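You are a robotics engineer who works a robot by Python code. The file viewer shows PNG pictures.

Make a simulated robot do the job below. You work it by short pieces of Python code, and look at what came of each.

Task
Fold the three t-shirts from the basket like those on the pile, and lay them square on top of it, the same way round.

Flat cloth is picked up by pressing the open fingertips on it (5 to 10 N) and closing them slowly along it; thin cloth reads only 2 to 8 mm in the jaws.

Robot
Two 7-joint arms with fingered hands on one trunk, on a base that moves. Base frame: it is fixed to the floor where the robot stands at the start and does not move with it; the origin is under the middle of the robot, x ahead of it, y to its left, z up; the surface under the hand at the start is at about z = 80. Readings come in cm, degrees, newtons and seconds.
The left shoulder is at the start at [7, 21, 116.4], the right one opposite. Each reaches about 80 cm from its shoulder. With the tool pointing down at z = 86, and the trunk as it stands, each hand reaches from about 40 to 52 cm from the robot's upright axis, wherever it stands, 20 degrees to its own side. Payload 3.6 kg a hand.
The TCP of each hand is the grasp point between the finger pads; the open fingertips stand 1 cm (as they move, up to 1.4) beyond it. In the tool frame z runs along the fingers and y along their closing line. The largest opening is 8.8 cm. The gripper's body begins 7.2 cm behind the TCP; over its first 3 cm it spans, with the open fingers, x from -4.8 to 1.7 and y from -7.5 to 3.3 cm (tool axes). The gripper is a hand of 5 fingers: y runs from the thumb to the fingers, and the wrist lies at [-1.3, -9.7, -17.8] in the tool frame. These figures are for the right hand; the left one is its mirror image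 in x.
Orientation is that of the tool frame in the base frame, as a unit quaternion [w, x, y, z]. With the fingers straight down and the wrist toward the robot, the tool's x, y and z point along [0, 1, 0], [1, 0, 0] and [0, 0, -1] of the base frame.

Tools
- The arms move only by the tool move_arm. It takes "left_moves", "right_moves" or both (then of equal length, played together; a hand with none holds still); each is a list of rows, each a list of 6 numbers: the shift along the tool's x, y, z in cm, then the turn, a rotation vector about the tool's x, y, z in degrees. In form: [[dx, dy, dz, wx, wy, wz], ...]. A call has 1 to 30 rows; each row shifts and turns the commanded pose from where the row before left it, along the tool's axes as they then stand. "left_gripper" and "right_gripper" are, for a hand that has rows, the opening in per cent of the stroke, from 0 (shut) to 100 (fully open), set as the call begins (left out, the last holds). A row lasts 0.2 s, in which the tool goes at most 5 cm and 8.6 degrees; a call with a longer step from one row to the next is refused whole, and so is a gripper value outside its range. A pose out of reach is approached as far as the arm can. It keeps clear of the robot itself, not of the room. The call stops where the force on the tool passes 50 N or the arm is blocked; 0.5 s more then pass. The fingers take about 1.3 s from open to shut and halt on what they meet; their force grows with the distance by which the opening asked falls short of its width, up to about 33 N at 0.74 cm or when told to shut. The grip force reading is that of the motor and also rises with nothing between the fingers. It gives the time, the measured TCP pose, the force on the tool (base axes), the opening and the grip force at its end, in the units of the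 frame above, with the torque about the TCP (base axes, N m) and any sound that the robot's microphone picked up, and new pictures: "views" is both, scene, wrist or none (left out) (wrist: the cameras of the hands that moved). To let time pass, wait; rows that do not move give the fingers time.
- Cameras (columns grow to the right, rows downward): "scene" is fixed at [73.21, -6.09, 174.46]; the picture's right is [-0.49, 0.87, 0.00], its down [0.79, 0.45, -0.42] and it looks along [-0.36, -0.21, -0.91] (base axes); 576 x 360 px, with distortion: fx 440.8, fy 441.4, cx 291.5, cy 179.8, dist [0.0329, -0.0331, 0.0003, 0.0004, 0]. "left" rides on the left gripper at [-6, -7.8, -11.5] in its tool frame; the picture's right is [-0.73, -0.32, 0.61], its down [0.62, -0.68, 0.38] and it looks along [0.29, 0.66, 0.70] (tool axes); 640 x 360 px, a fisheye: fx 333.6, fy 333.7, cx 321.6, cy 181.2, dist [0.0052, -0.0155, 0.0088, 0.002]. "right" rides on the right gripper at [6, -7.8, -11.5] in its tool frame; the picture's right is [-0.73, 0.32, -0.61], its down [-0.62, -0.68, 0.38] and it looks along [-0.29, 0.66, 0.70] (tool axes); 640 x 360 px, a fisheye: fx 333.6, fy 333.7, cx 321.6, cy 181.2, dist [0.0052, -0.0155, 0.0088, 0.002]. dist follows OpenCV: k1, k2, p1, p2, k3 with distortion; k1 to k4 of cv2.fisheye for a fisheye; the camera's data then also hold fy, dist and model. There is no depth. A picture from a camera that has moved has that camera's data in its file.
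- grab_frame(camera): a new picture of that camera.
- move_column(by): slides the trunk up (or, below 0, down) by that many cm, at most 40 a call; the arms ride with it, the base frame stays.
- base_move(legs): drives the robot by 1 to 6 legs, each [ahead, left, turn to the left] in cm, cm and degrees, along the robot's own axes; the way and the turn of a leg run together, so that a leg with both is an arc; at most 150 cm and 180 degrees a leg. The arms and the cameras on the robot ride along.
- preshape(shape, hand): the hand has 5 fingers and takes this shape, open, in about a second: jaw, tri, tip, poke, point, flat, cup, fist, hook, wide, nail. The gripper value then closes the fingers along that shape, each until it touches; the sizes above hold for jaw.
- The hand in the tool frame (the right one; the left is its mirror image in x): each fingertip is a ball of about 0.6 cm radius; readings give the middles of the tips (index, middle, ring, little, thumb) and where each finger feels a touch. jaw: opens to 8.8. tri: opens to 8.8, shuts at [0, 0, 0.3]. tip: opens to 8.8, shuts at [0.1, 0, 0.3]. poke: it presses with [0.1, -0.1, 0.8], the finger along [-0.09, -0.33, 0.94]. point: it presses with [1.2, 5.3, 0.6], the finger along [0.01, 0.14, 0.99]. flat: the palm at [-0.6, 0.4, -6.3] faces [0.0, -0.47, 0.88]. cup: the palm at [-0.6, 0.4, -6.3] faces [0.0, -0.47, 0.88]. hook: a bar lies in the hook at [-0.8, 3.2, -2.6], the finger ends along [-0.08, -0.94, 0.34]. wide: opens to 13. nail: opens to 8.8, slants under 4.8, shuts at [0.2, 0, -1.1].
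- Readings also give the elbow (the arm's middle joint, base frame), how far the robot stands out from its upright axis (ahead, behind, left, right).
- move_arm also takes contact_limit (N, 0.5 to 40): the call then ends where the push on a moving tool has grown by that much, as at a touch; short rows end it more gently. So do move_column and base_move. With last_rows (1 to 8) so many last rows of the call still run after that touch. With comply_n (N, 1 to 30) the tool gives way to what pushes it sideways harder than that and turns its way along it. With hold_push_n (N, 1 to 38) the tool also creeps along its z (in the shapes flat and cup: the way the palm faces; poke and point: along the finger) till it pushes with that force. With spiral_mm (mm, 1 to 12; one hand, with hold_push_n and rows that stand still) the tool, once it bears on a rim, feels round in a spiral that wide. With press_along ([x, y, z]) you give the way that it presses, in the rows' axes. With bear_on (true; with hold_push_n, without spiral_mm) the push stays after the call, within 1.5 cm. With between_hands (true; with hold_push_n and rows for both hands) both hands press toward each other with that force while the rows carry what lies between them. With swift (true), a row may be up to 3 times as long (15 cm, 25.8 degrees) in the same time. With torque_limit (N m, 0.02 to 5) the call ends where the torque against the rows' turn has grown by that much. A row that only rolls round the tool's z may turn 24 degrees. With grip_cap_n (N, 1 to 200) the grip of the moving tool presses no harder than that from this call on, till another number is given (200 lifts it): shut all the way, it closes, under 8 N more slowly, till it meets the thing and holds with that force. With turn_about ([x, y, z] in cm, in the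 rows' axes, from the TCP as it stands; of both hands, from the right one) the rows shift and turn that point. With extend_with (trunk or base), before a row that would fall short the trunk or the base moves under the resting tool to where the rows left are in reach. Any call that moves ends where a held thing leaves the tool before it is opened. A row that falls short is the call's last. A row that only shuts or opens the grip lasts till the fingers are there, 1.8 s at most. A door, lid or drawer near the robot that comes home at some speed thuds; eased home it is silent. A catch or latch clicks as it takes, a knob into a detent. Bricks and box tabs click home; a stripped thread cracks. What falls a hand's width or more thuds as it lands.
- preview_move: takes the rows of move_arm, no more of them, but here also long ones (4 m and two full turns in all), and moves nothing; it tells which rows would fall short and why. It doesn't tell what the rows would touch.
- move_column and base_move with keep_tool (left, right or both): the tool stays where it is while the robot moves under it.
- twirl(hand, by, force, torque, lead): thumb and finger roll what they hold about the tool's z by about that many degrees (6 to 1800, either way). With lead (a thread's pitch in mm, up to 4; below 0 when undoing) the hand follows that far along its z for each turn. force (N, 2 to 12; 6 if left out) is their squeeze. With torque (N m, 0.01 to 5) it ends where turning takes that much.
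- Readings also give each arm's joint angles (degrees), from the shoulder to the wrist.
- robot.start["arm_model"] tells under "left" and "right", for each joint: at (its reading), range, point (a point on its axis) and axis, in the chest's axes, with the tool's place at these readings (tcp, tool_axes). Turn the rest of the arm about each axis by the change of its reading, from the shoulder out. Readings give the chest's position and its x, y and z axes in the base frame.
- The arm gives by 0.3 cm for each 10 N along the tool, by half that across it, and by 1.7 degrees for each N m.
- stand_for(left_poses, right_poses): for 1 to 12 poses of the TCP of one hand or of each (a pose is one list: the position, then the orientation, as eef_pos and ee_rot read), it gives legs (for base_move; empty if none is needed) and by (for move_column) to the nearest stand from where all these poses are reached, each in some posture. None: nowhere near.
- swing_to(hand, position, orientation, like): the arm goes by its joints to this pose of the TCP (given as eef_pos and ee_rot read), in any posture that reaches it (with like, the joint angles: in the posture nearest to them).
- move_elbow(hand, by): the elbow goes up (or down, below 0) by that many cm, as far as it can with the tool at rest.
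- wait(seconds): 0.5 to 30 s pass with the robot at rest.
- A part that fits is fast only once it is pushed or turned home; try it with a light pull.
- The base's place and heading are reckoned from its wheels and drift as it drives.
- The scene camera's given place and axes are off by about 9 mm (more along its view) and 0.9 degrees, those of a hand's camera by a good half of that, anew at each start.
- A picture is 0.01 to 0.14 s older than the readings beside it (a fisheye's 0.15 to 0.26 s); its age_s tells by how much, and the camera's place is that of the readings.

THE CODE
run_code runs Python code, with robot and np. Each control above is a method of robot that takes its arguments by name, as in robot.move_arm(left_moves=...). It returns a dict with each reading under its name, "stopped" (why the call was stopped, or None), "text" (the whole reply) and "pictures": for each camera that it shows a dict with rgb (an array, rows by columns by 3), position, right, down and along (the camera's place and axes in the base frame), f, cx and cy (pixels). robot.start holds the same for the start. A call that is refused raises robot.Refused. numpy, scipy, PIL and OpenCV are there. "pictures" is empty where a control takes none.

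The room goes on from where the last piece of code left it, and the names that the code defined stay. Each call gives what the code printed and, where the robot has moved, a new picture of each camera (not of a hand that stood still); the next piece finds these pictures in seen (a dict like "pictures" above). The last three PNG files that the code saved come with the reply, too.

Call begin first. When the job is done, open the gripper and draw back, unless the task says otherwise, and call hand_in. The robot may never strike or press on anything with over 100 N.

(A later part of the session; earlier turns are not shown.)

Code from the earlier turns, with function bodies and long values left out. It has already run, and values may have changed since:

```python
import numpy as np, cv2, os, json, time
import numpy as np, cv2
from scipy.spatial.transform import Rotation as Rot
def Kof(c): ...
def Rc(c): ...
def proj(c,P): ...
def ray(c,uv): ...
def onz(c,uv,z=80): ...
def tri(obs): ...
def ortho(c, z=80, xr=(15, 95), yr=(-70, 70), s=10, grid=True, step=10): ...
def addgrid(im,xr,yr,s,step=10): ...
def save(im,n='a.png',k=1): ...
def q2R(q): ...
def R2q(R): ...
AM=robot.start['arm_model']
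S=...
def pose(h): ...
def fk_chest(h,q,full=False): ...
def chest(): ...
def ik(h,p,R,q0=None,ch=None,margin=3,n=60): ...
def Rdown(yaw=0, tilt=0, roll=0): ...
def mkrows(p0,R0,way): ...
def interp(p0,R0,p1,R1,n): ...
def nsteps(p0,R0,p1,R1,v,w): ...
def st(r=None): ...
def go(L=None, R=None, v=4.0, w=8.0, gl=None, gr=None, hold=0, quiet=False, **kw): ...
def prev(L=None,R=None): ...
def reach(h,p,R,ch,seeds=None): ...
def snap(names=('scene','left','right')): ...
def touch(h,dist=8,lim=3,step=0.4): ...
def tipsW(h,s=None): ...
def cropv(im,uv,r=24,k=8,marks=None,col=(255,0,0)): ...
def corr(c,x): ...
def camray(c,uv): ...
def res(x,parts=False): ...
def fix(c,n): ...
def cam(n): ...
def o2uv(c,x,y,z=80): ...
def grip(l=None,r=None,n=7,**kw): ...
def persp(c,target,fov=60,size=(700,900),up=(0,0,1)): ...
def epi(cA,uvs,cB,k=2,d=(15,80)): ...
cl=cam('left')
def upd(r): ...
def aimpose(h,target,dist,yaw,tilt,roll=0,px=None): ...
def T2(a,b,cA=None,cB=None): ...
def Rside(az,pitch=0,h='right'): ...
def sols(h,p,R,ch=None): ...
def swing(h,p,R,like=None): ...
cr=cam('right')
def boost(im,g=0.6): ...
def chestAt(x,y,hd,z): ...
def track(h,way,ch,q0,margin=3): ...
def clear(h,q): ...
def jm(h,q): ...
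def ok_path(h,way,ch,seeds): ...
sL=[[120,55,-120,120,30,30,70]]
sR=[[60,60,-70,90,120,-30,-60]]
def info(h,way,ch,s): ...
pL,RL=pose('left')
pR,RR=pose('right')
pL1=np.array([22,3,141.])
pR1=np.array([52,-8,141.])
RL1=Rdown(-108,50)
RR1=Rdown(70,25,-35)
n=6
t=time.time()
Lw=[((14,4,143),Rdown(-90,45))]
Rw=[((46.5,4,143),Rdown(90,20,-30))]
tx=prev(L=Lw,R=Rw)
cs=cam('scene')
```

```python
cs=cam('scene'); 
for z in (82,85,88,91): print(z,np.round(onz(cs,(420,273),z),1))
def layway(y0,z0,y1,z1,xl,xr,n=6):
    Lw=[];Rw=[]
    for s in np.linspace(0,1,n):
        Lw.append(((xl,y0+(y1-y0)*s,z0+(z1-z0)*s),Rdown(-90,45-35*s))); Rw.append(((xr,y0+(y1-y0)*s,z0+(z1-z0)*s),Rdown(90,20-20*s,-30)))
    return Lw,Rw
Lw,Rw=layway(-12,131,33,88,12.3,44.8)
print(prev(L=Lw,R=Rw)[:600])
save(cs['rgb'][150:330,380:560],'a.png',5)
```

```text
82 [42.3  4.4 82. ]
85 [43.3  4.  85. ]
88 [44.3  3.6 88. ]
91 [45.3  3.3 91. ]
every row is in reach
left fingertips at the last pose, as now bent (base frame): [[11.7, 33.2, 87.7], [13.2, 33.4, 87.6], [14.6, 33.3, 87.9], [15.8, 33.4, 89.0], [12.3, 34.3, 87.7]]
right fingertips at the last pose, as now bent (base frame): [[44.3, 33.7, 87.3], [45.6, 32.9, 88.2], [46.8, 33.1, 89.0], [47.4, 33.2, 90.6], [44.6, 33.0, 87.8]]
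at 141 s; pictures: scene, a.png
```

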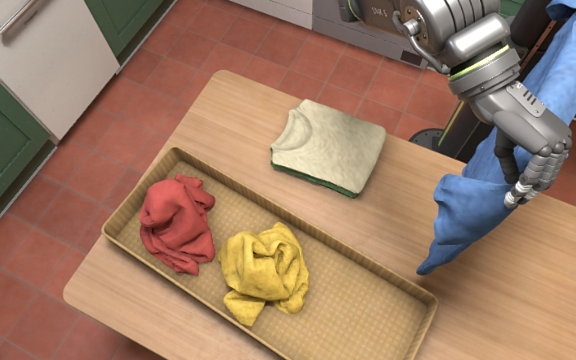

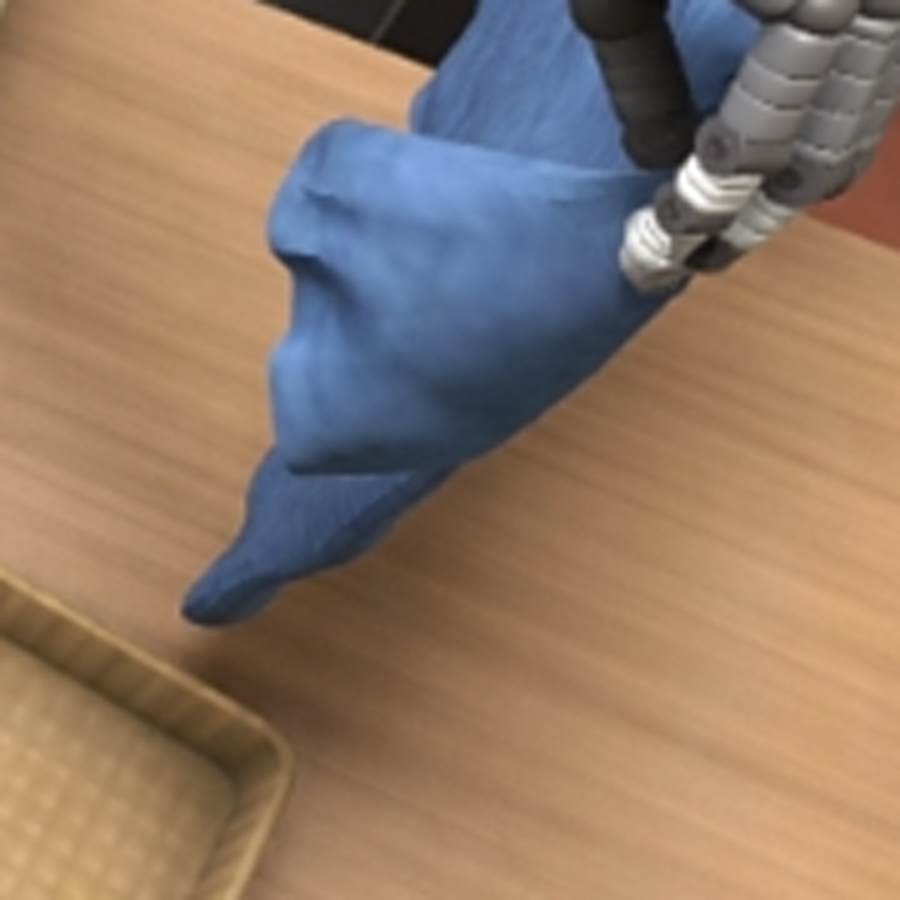

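```python
def LR(y,z,s,xl=13.8,xr=46.2): return ((xl,y,z),Rdown(-90,45-35*s)),((xr,y,z),Rdown(90,20-20*s,-30))
W=[LR(-11,129,0)]
print(prev(L=[w[0] for w in W],R=[w[1] for w in W])[:300])
t=time.time()
go(L=[w[0] for w in W],R=[w[1] for w in W],v=2,hold=2)
W=[LR(-11.5,126,0),LR(-10,122,0.05),LR(-4,117,.15),LR(9,105,.45)]
go(L=[w[0] for w in W],R=[w[1] for w in W],v=2.5); st(); print(time.time()-t)
cs=cam('scene'); save(ortho(cs,80.5,(0,60),(-25,45),14))
```

```text
every row is in reach
left fingertips at the last pose, as now bent (base frame): [[13.2, -11.0, 128.8], [14.7, -10.8, 128.6], [16.1, -10.7, 128.9], [17.3, -10.0, 129.7], [13.8, -10.0, 128.1]]
right fingertips at the last pose, as now bent (base frame): [[45.8, -10.2, 128.4], [47.1, -11.2, 129.1], [
l p=[ 13.9   9.  104.9] z=[ 0.   -0.49 -0.87] y=[-0.   -0.87  0.49] F=[-0.2, -0.8, -0.1] w=0.00 g=32.6 q=[101, 17, -121, 120, 28, 10, 52]
r p=[ 46.1   8.9 104.8] z=[ 0.5   0.17 -0.85] y=[-0.    0.98  0.19] F=[0.0, 0.3, -0.1] w=0.00 g=32.9 q=[53, 64, -56, 103, 85, -38, -48]
base [-17.14, 11.77, 20.4] chest [-16.68, 11.81, 126.44] t=148.4 stopped=None
57.170920610427856
at 149 s; pictures: scene, right, left, a.png
```

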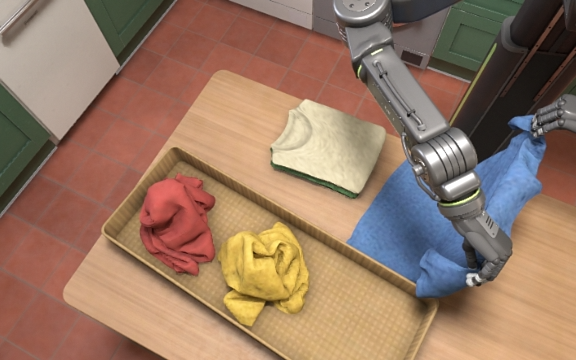

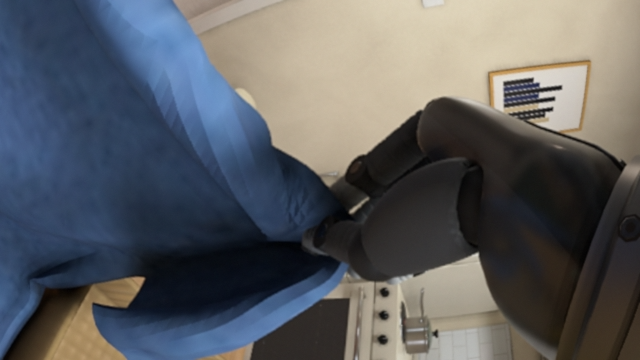

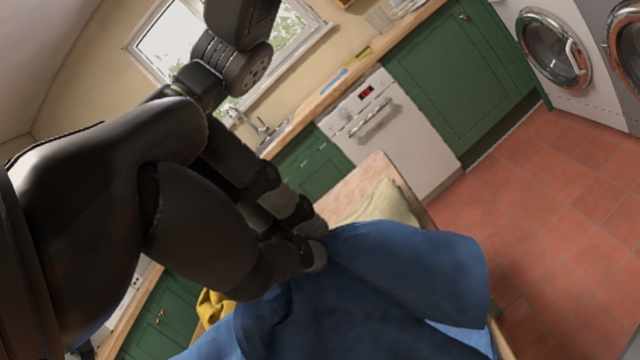

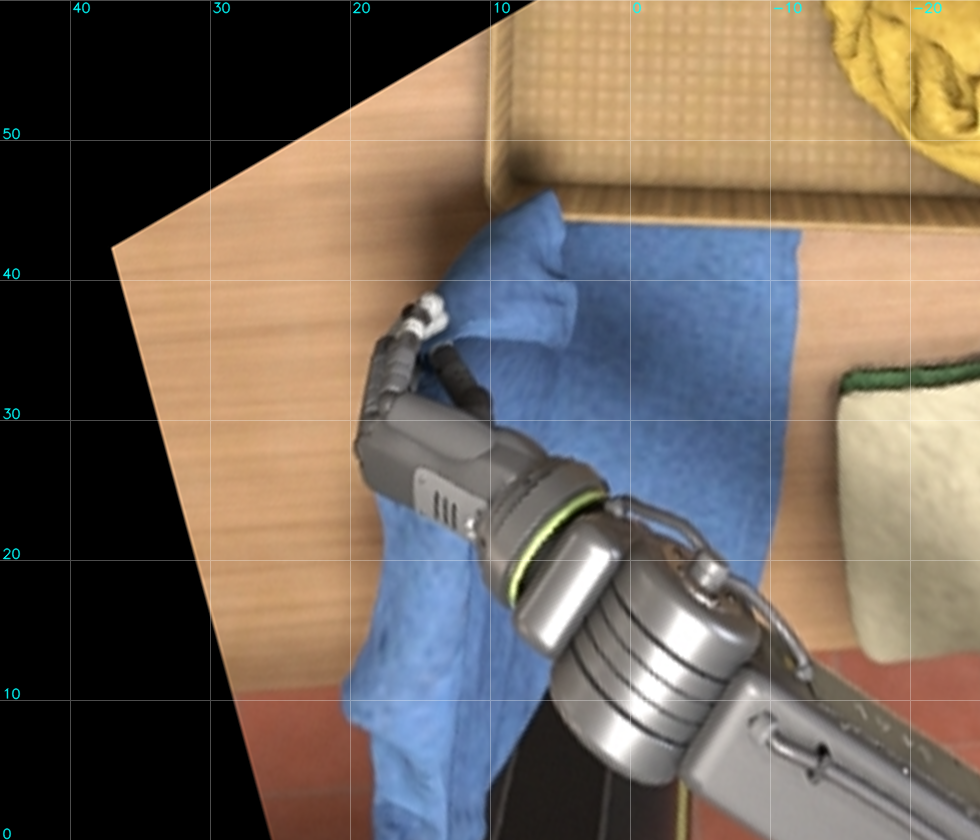

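```python
W=[LR(20,94,.7),LR(28,86.5,.95),LR(31.5,82.5,1)]
t=time.time()
print(prev(L=[w[0] for w in W],R=[w[1] for w in W])[:300])
go(L=[w[0] for w in W],R=[w[1] for w in W],v=2.5); st(); print(time.time()-t)
cs=cam('scene'); save(ortho(cs,80.5,(0,60),(-25,45),14))
```

```text
every row is in reach
left fingertips at the last pose, as now bent (base frame): [[13.1, 31.4, 82.3], [14.6, 31.6, 82.2], [16.0, 31.6, 82.4], [17.2, 31.7, 83.5], [13.7, 32.5, 82.3]]
right fingertips at the last pose, as now bent (base frame): [[45.7, 32.0, 82.0], [47.0, 31.2, 83.0], [48.1, 31.4, 83
l p=[13.8 31.4 82.6] z=[ 0.   -0.17 -0.99] y=[ 0.   -0.99  0.17] F=[0.6, 0.0, -0.7] w=0.00 g=33.0 q=[88, 28, -146, 97, 4, 24, 47]
r p=[46.1 31.7 82.8] z=[ 0.5   0.   -0.86] y=[-0.  1.  0.] F=[-0.4, -0.6, 0.1] w=0.00 g=32.8 q=[52, 13, -72, 52, 53, -28, -40]
base [-17.14, 11.77, 20.4] chest [-16.77, 12.04, 126.26] t=153.5 stopped=None
39.9820077419281
at 154 s; pictures: scene, right, left, a.png
```

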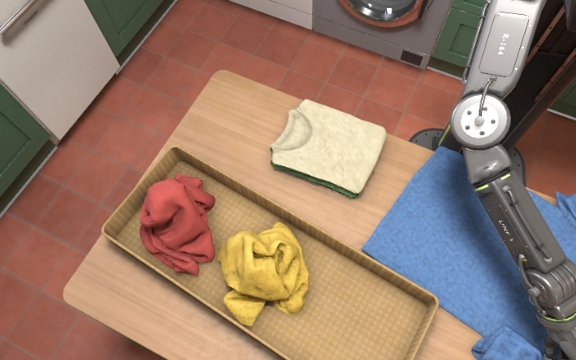

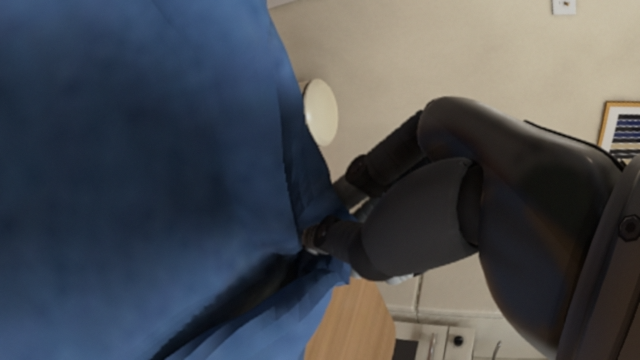

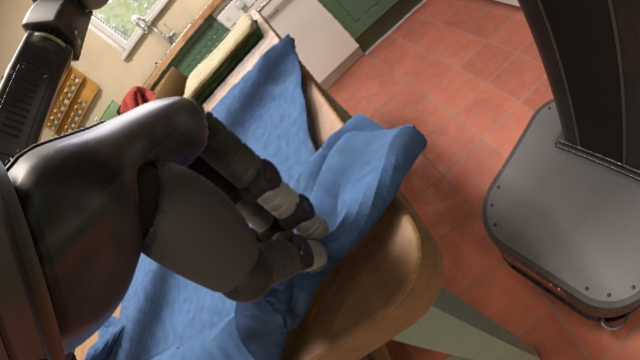

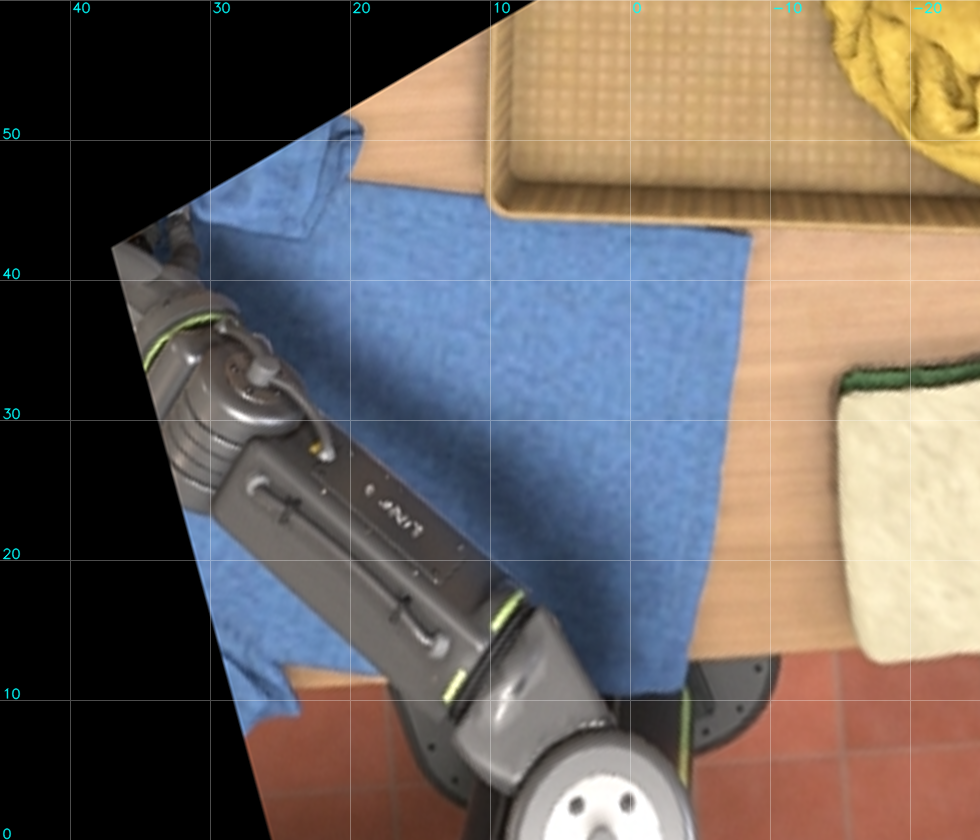

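```python
t=time.time()
grip(l=35,r=35,n=1)
pL,RL=pose('left'); pR,RR=pose('right')
L=aimpose('left',(28,27,80),36,0,0); R=aimpose('right',(36,18,80),42,30,0); print(L[0],R[0])
Lw=[(pL+[0,0.5,6],RL),((16,34,98),Rdown(-50,0)),L]; Rw=[(pR+[0,0.5,6],RR),((42,15,100),Rdown(60,0,-15)),R]
print(prev(L=Lw,R=Rw)[:300])
go(L=Lw,R=Rw,v=4.8,w=8.5); st(); print(time.time()-t)
def views(z=80.5,xr=(0,62),yr=(-18,44),s=12,names=('scene','left','right'),step=5):
    global cs,cl,cr
    cs=cam('scene');cl=cam('left');cr=cam('right'); C={'scene':cs,'left':cl,'right':cr}
    for n,f in zip(names,('a.png','b.png','c.png')): save(ortho(C[n],z,xr,yr,s,step=step),f)
views()
```

```text
[ 18.99687152  32.82956381 101.01729433] [ 28.46800187   7.5213656  105.99516595]
left hand would fall short: row 3 (row 3: joint 6, 7 at its end (1 is at the shoulder); short by 3.8 cm and 43.0 degrees; another posture of the arm reaches the last pose; with extend_with the robot looks for a place from which the rows are in reach)
left fingertips at the last pose, as now bent (ba
left off by 3.8 cm 42.6 deg [16.5 34.1 98.4]
right off by 11.2 cm 22.3 deg [ 37.5  12.6 101.9]
l p=[16.5 34.1 98.4] z=[ 0.   -0.01 -1.  ] y=[ 0.74 -0.68  0.01] F=[0.1, 0.1, -0.7] w=2.92 g=0.0 q=[22, 39, -33, 130, -124, 81, 173]
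r p=[ 37.5  12.6 101.9] z=[ 0.14 -0.1  -0.99] y=[0.64 0.77 0.01] F=[0.2, 0.2, 0.2] w=3.06 g=0.0 q=[49, 53, -54, 120, 45, -73, 25]
base [-17.14, 11.77, 20.4] chest [-16.69, 11.9, 126.29] t=159.8 stopped=None
33.15297269821167
at 160 s; pictures: scene, right, left, a.png, b.png, c.png
```

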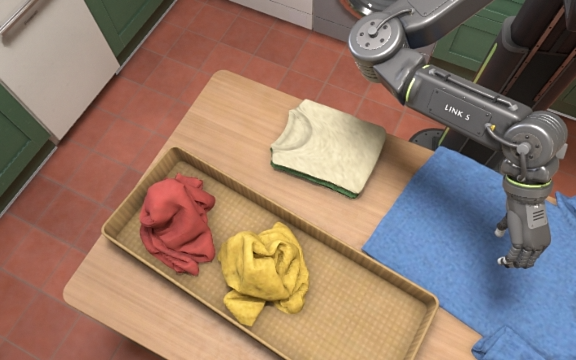

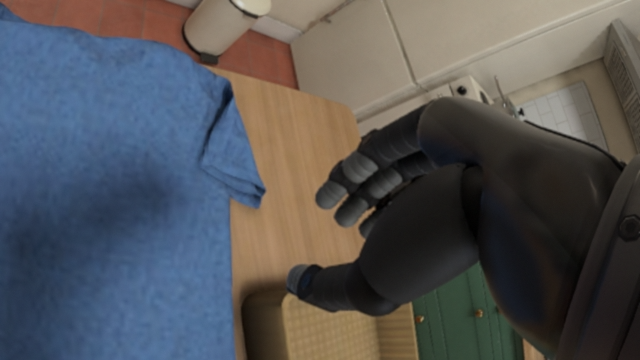

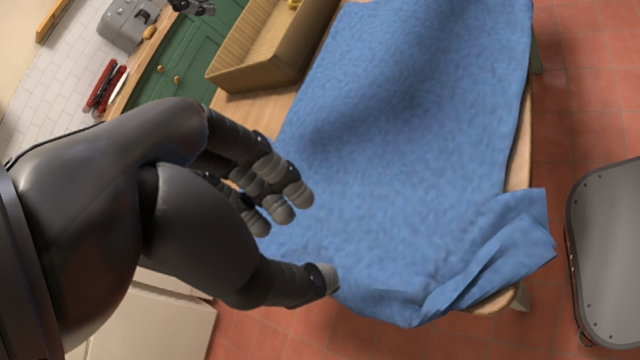

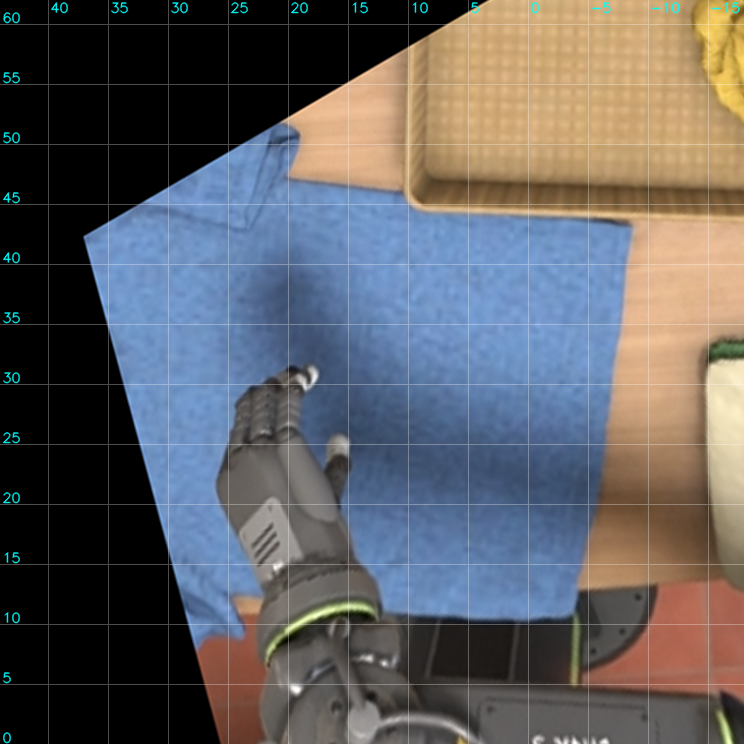

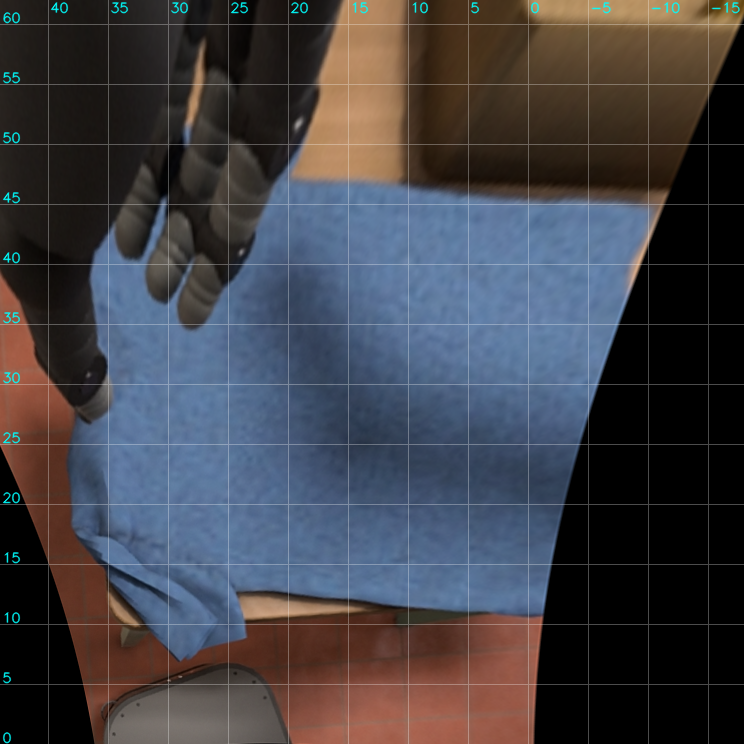

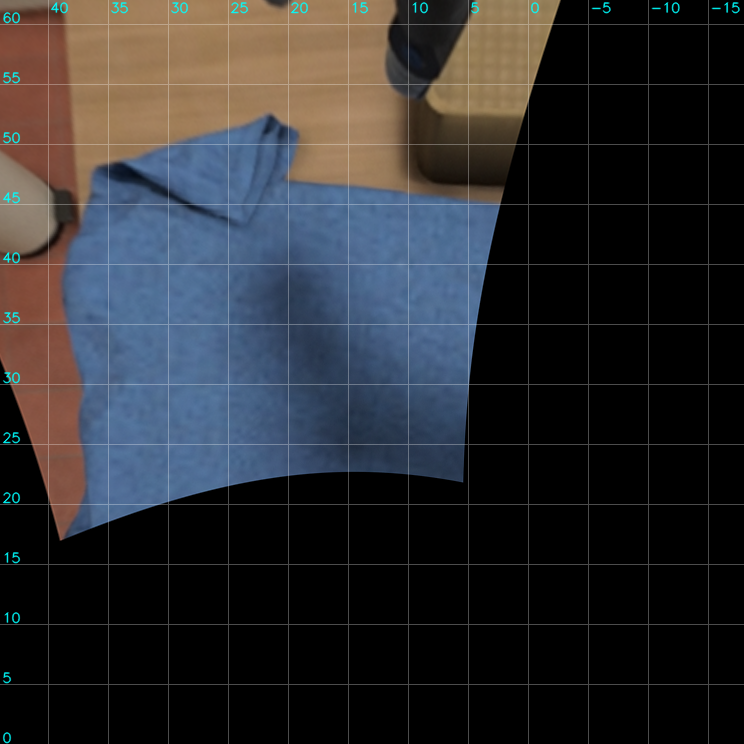

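```python
def base_to(x,y,hd):
    bx,by,bh=S['robot x, y, heading']; dh=hd-bh
    a=np.radians(bh+dh/2); d=np.array([x-bx,y-by]); k=1/np.sinc(np.radians(dh)/2/np.pi)
    leg=[float(k*(d[0]*np.cos(a)+d[1]*np.sin(a))),float(k*(-d[0]*np.sin(a)+d[1]*np.cos(a))),float(dh)]
    return upd(robot.base_move(legs=[leg]))
def bestq(h,p,R,ch=None,like=None):
    sd=[S[h+'_joint angles']]+([like] if like is not None else [])+[[60,60,-60,100,80,-50,20],[30,50,-40,90,50,-40,20],[70,40,-110,100,40,-50,70],[20,70,-30,90,100,-30,-20]]
    best=None
    for s in sd:
        q,e=ik(h,p,R,s,ch)
        if e<0.2:
            rg=np.array(AM[h]['range']); c=(((q-rg.mean(1))/(rg[:,1]-rg[:,0])*2)**4).sum()
            if best is None or c<best[0]: best=(c,q)
    return None if best is None else best[1]
def sw(h,p,R):
    q=bestq(h,p,R); return swing(h,p,R,q)
t=time.time()
base_to(-17,13,-5); st()
L=aimpose('left',(33,29,80),38,-5,0,px=(460,200)); R=aimpose('right',(33,5,80),40,0,0,px=(180,200)); print(L[0],R[0])
sw('left',*L); sw('right',*R); st(); print(time.time()-t)
views()
```

```text
l p=[22.9 18.9 98.4] z=[-0.   -0.01 -1.  ] y=[ 0.37 -0.93  0.01] F=[0.2, 0.0, 0.1] w=2.92 g=0.1 q=[22, 39, -33, 130, -124, 81, 173]
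r p=[ 32.6  -9.7 101.9] z=[ 0.08 -0.15 -0.99] y=[0.91 0.41 0.01] F=[0.0, -0.8, -0.7] w=3.06 g=0.1 q=[49, 53, -54, 119, 45, -72, 25]
base [-17.04, 12.89, -5.1] chest [-16.55, 13.03, 126.2] t=161.7 stopped=None
[ 24.99812035  35.73805877 103.50150034] [ 23.65630269  -0.54962115 104.97527617]
l p=[ 24.9  35.7 103.4] z=[ 0.  0. -1.] y=[ 1.   -0.09  0.  ] F=[0.4, 0.3, 0.3] w=2.92 g=0.0 q=[-34, 110, 15, 144, 42, -54, 85]
r p=[ 23.7  -0.5 105. ] z=[-0.  0. -1.] y=[ 1. -0. -0.] F=[-0.7, 0.6, -0.8] w=3.06 g=0.1 q=[107, 43, -116, 139, 50, -75, 100]
base [-17.04, 12.89, -5.0] chest [-16.64, 13.11, 126.16] t=167.2 stopped=None
22.393106937408447
at 167 s; pictures: scene, right, left, a.png, b.png, c.png
```

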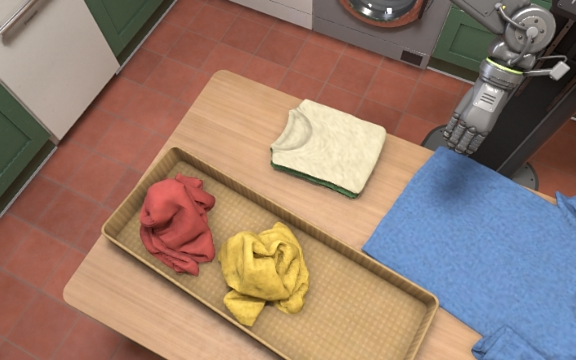

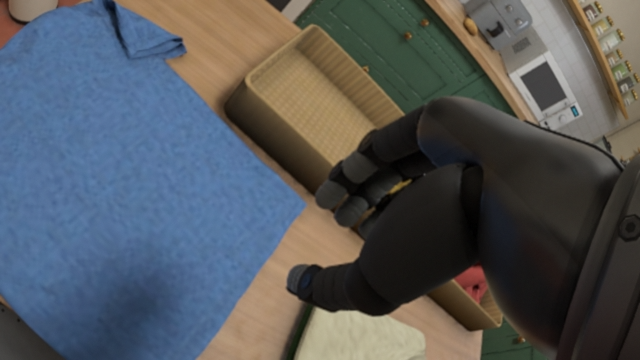

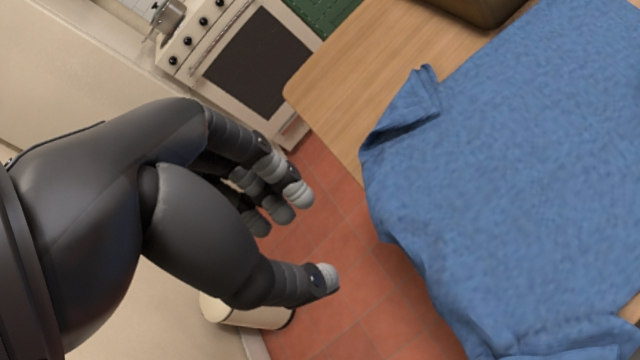

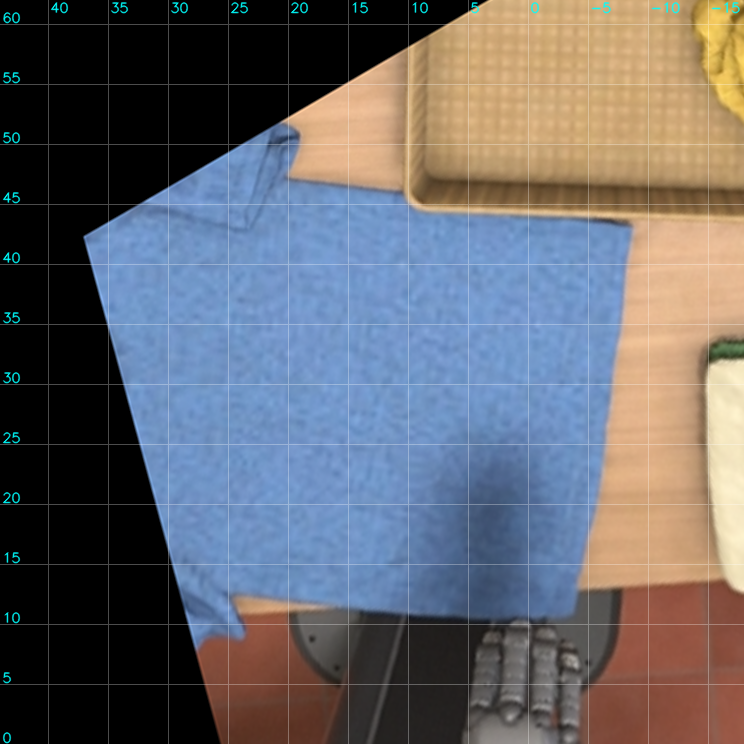

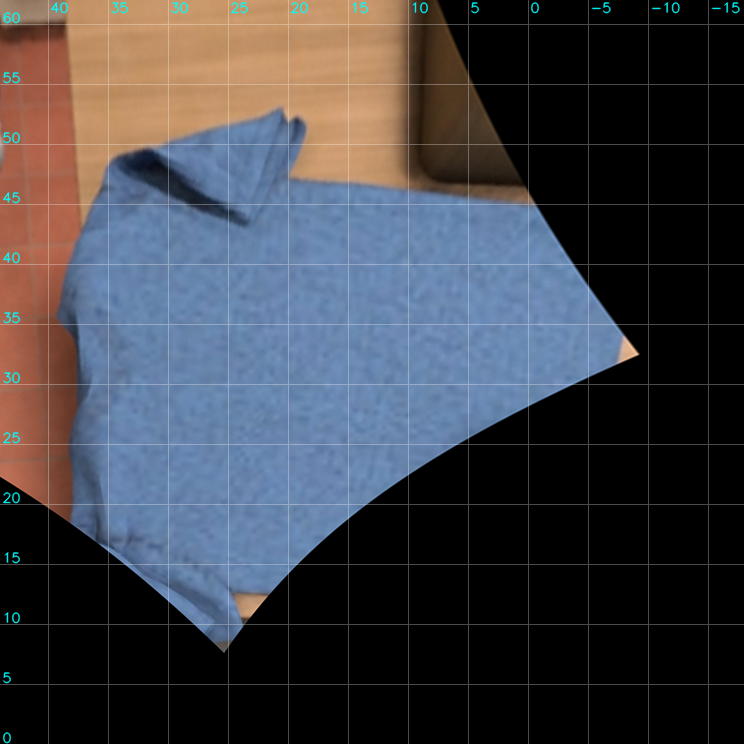

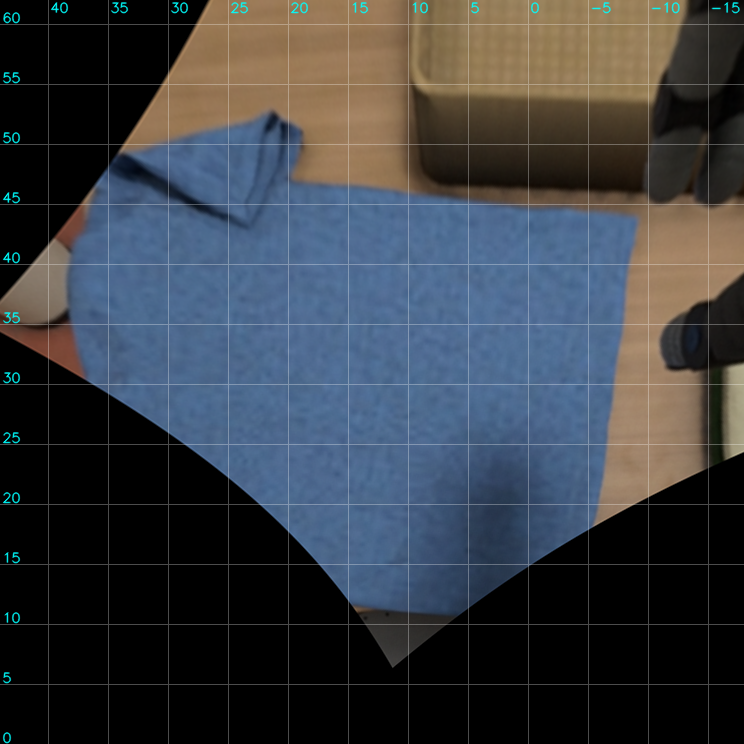

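```python
def drag(h,d,push=5,v=1.0,dyaw=0,pre=2,**kw):
    p,R=pose(h); R1=Rot.from_euler('z',dyaw,degrees=True).as_matrix()@R
    n=nsteps(p,R,p+np.array([d[0],d[1],0]),R1,v,4)
    rows=[[0.]*6]*pre+mkrows(p,R,interp(p,R,p+np.array([d[0],d[1],0]),R1,n))
    return upd(robot.move_arm(**{h+'_moves':rows},hold_push_n=push,**kw))
t=time.time()
Rg=Rdown(-6.5,-1)
go(R=[((27.2,-1,90),Rg),((27.2,-1,82.2),Rg)],gr=100,v=4.8)
r=touch('right',2,3,0.3); st()
drag('right',(-0.5,-5.5),5,1.0,pre=1); st(); 
go(R=((25,-6,100),Rdown(0)),v=4.8); print(time.time()-t)
views()
```

```text
l p=[ 24.9  35.7 103.4] z=[ 0.  0. -1.] y=[ 1.   -0.09  0.  ] F=[1.0, -0.6, -0.5] w=2.92 g=0.1 q=[-34, 110, 15, 144, 42, -54, 86]
r p=[27.3 -1.1 81.2] z=[-0.01  0.01 -1.  ] y=[ 0.99 -0.11 -0.01] F=[-0.1, -0.4, 0.0] w=8.15 g=0.2 q=[74, 30, -126, 106, 18, -63, 114]
base [-17.04, 12.89, -5.0] chest [-16.64, 13.15, 126.44] t=171.5 stopped=stopped in row 6 (right hand): the force on the tool changed by as much as was asked; the commanded pose now lies on the row's line, as far along as the tool got
l p=[ 25.   35.8 103.5] z=[ 0.  0. -1.] y=[ 1.   -0.09  0.  ] F=[0.2, 0.1, 0.0] w=2.92 g=0.1 q=[-34, 110, 15, 144, 42, -54, 86]
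r p=[26.6 -6.5 81. ] z=[-0.01  0.01 -1.  ] y=[ 0.99 -0.11 -0.01] F=[0.0, 2.5, 5.3] w=8.15 g=0.1 q=[75, 40, -127, 109, 13, -58, 112]
base [-17.04, 12.89, -5.0] chest [-16.75, 13.23, 126.33] t=173.5 stopped=None
23.177176475524902
at 176 s; pictures: scene, right, a.png, b.png, c.png
```

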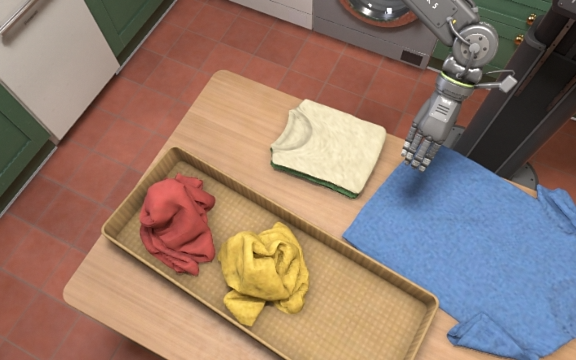

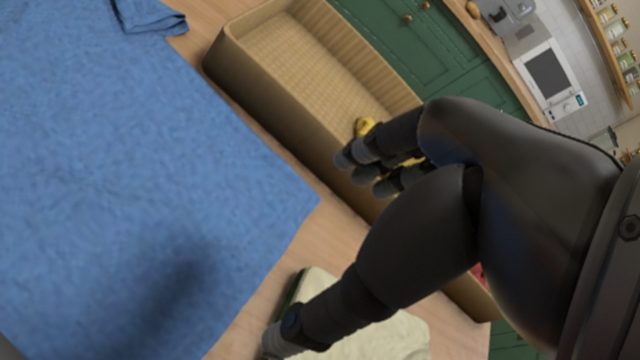

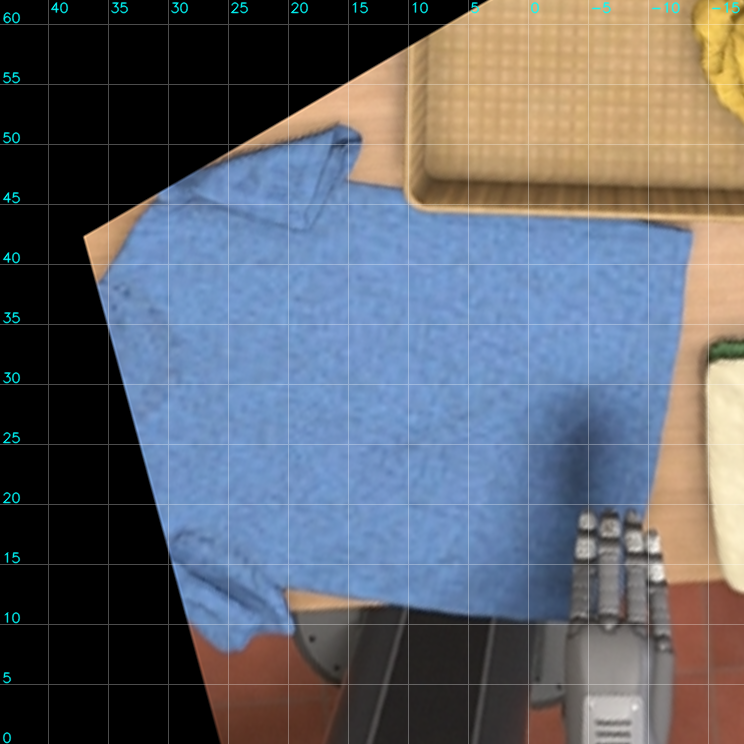

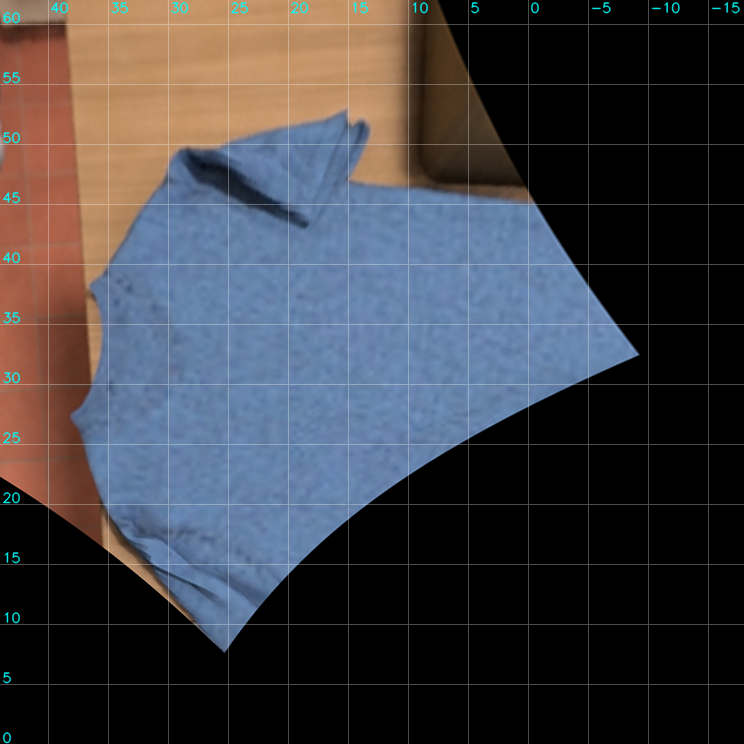

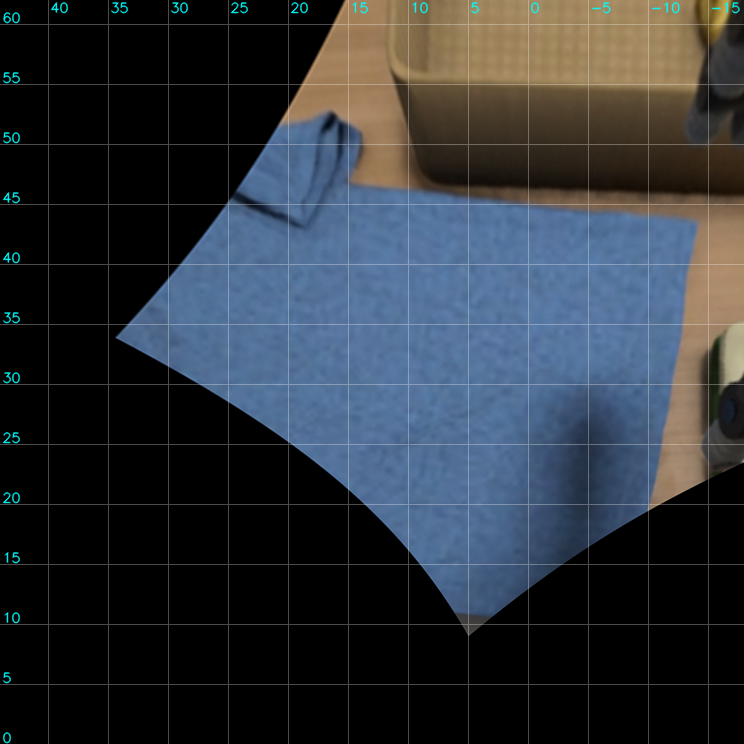

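```python
t=time.time()
Rg=Rdown(-30,12)
p=np.array([43.5,22.3,88.])
print(bestq('left',p,Rg)); print(prev(L=[((38,28,98),Rdown(-15,5)),(p,Rg)])[:300])
go(L=[((38,28,98),Rdown(-15,5)),(p,Rg)],gl=50,v=4.8); st(); print(time.time()-t)
cl2=cam('left'); save(cl2['rgb'][:,220:],'a.png',2.5)
print(tri([(cl,o2uv(cl,43,18.4,80.5)),(cs,o2uv(cs,42.8,18.7,80.5)),(cr,o2uv(cr,43.1,18.7,80.5))]))
```

```text
[ 46.76199744  40.88575669 -69.06809486  88.55070631  32.98554629
 -35.55966717  34.16240905]
left hand would fall short: row 2 (row 2: joint 1, 2 at its end (1 is at the shoulder); short by 9.6 cm and 12.0 degrees; another posture of the arm reaches the last pose; with extend_with the robot looks for a place from which the rows are in reach)
left fingertips at the last pose, as now bent (ba
left off by 9.5 cm 12.1 deg [39.3 26.4 95.4]
l p=[39.3 26.4 95.4] z=[ 0.11 -0.04 -0.99] y=[ 0.94 -0.32  0.12] F=[0.7, 0.4, 0.1] w=4.27 g=0.2 q=[-66, 146, 27, 109, 16, -30, 117]
r p=[ 25.1  -6.1 100.1] z=[-0.01  0.   -1.  ] y=[ 1.   -0.   -0.01] F=[-0.5, -0.4, 0.2] w=8.08 g=0.0 q=[99, 53, -119, 135, 39, -68, 92]
base [-17.04, 12.89, -5.0] chest [-16.54, 13.12, 126.38] t=179.2 stopped=None
2.67781925201416
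(array([42.85483614, 18.54898902, 80.76185058]), [array([-0.6,  0.1]), array([-0.3, -0.3]), array([-0.2,  0. ])])
at 179 s; pictures: scene, left, a.png
```

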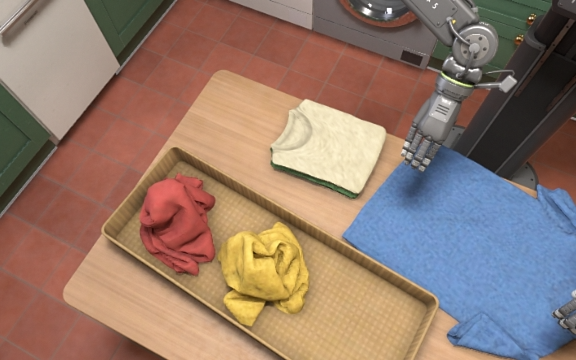

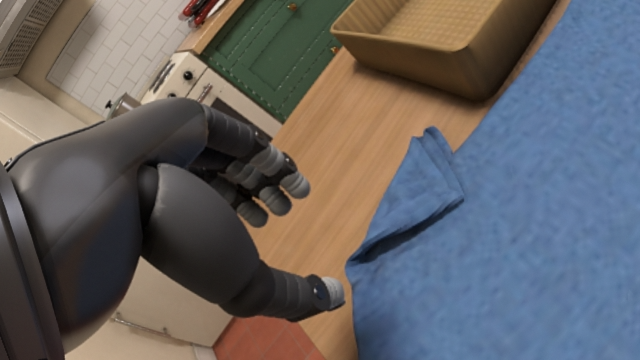

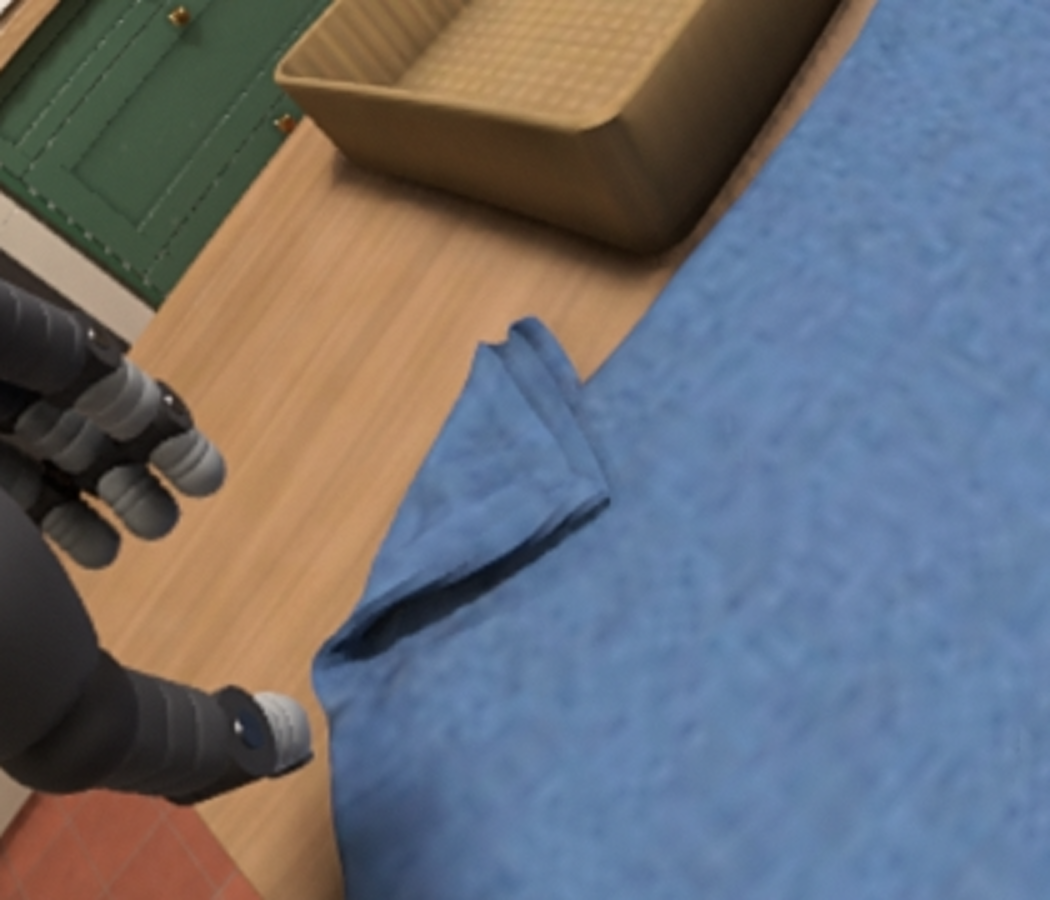

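```python
NOM=np.array([60,50,-80,100,50,-40,40])
def bestq(h,p,R,ch=None,like=None):
    sd=[NOM,[60,60,-60,100,80,-50,20],[70,40,-110,100,40,-50,70],[30,70,-40,90,100,-30,-20],[100,40,-120,100,30,30,60],[80,70,-100,100,120,-30,-50]]
    if like is not None: sd=[like]
    best=None
    for s in sd:
        q,e=ik(h,p,R,s,ch)
        if e<0.2:
            rg=np.array(AM[h]['range']); c=(((q-rg.mean(1))/(rg[:,1]-rg[:,0])*2)**4).sum()+(((q-NOM)/100)**2).sum()
            if best is None or c<best[0]: best=(c,q)
    return None if best is None else best[1]
def G2(L=None,R=None,force=False,**kw):
    f=lambda h,t:None if t is None else (t if isinstance(t,list) else [t])
    L,R=f('left',L),f('right',R)
    n=max(len(x) for x in(L,R) if x is not None)
    def fill(h,t):
        if t is None: return None
        t=t+[t[-1]]*(n-len(t)); o=[]; cp,cR=pose(h)
        for p,Rm in t:
            cp=cp if p is None else np.array(p,float); cR=cR if Rm is None else Rm; o.append((cp,cR))
        return o
    L,R=fill('left',L),fill('right',R)
    tx=prev(L=L,R=R)
    if not tx.startswith('every') and not force: raise RuntimeError('\n'.join(l for l in tx.split('\n') if 'fingertips' not in l))
    kw.setdefault('v',4.8); kw.setdefault('w',8.4)
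    return go(L=L,R=R,**kw)
t=time.time()
sw('left',(42,24,96),Rg); st()
d=Rg[:,1]*[1,1,0]; d/=np.linalg.norm(d)
E=np.array([45.0,22.4,0]); 
# thumb middle starts 2 cm before the edge
def tcp_for(h,R,tip_tool,world): return np.array(world,float)-R@np.array(tip_tool)
th=S['left_fingertips'][4]; print(S['left_fingertips'])
p1=tcp_for('left',Rg,th,E-d*2.2+[0,0,81.05]); p2=p1+d*2.0
G2(L=[(p1+[0,0,3],Rg)]); G2(L=[(p1,Rg),(p2,Rg)],v=1.0); st(); print(time.time()-t)
cl2=cam('left'); save(cl2['rgb'][:,220:],'a.png',2.5)
```

```text
l p=[42.1 24.1 95.9] z=[ 0.18 -0.1  -0.98] y=[ 0.85 -0.49  0.21] F=[-0.1, 0.0, -0.2] w=4.27 g=0.1 q=[60, 51, -79, 103, 39, -41, 42]
r p=[ 25.1  -6.  100.1] z=[-0.01  0.   -1.  ] y=[ 1.   -0.   -0.01] F=[-0.5, -0.3, 0.4] w=8.08 g=0.0 q=[100, 53, -120, 135, 39, -67, 92]
base [-17.04, 12.89, -5.0] chest [-16.55, 13.15, 126.37] t=185.1 stopped=None
[[-0.49, 2.78, 0.45], [0.92, 2.85, 0.42], [2.34, 2.93, 0.07], [3.64, 3.02, -0.97], [0.04, -2.94, 0.29]]
l p=[47.2 21.  81.9] z=[ 0.18 -0.1  -0.98] y=[ 0.85 -0.49  0.21] F=[0.7, -0.1, 0.8] w=4.28 g=0.0 q=[54, 31, -84, 67, 35, -21, 38]
r p=[ 25.1  -6.  100.1] z=[-0.01  0.   -1.  ] y=[ 1.   -0.   -0.01] F=[0.1, 0.5, 0.9] w=8.08 g=0.0 q=[100, 53, -120, 135, 39, -67, 92]
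base [-17.04, 12.89, -5.0] chest [-16.56, 12.94, 126.33] t=188.5 stopped=None
11.224257230758667
at 189 s; pictures: scene, left, a.png
```

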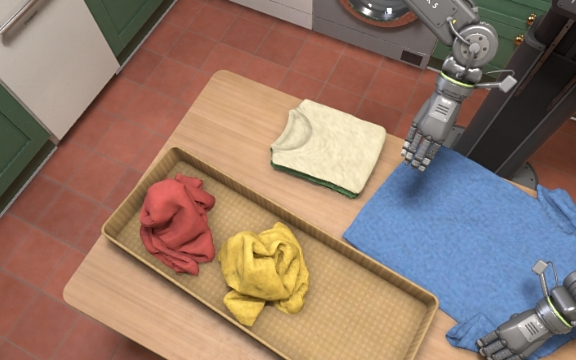

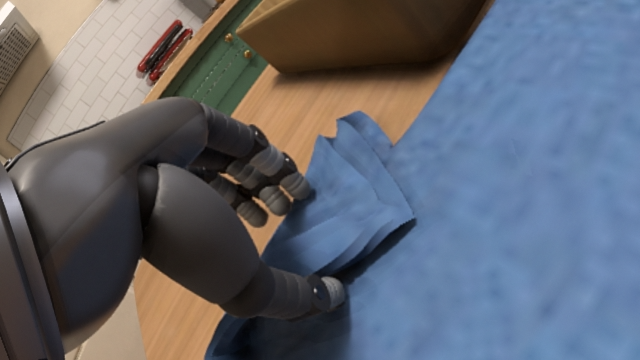

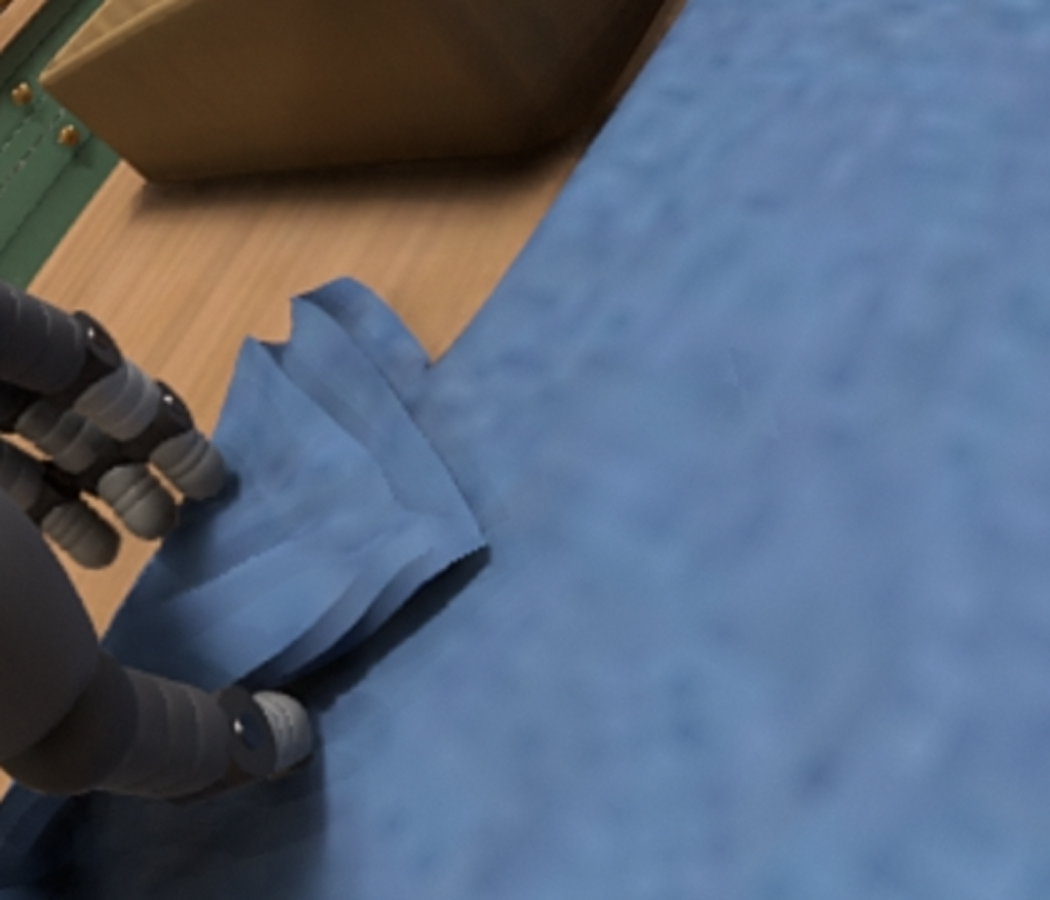

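```python
def close(hs,push=None,maxn=3):
    kw={} if push is None else dict(hold_push_n=push)
    for i in range(maxn):
        a={}
        for h in hs: a[h+'_moves']=[[0.]*6]*(1 if push is None else 5); a[h+'_gripper']=0
        upd(robot.move_arm(**a,**kw))
        if all(S[h+'_grasp_force']>20 for h in hs): break
t=time.time()
Rg2=Rdown(-30,26)
p3=tcp_for('left',Rg2,th,E+d*0.3+[0,0,81.05])
G2(L=(p3,Rg2),v=1,w=5); close(['left']); st()
G2(L=(pose('left')[0]+[-1,0,3],None),v=2); print(time.time()-t)
cl2=cam('left'); save(cl2['rgb'][:,220:],'a.png',2.5); save(cam('scene')['rgb'][260:,420:],'b.png',6)
```

```text
l p=[47.4 21.  82.6] z=[ 0.38 -0.22 -0.9 ] y=[ 0.78 -0.45  0.44] F=[-0.3, 1.0, -0.3] w=0.02 g=33.0 q=[38, 31, -62, 69, 10, -12, 44]
r p=[ 25.   -5.9 100.1] z=[-0.01  0.   -1.  ] y=[ 1.   -0.   -0.01] F=[0.3, 0.1, 0.8] w=8.08 g=0.0 q=[100, 53, -120, 135, 39, -67, 92]
base [-17.04, 12.89, -5.0] chest [-16.58, 12.94, 126.33] t=194.3 stopped=None
39.70947504043579
at 196 s; pictures: scene, left, a.png, b.png
```

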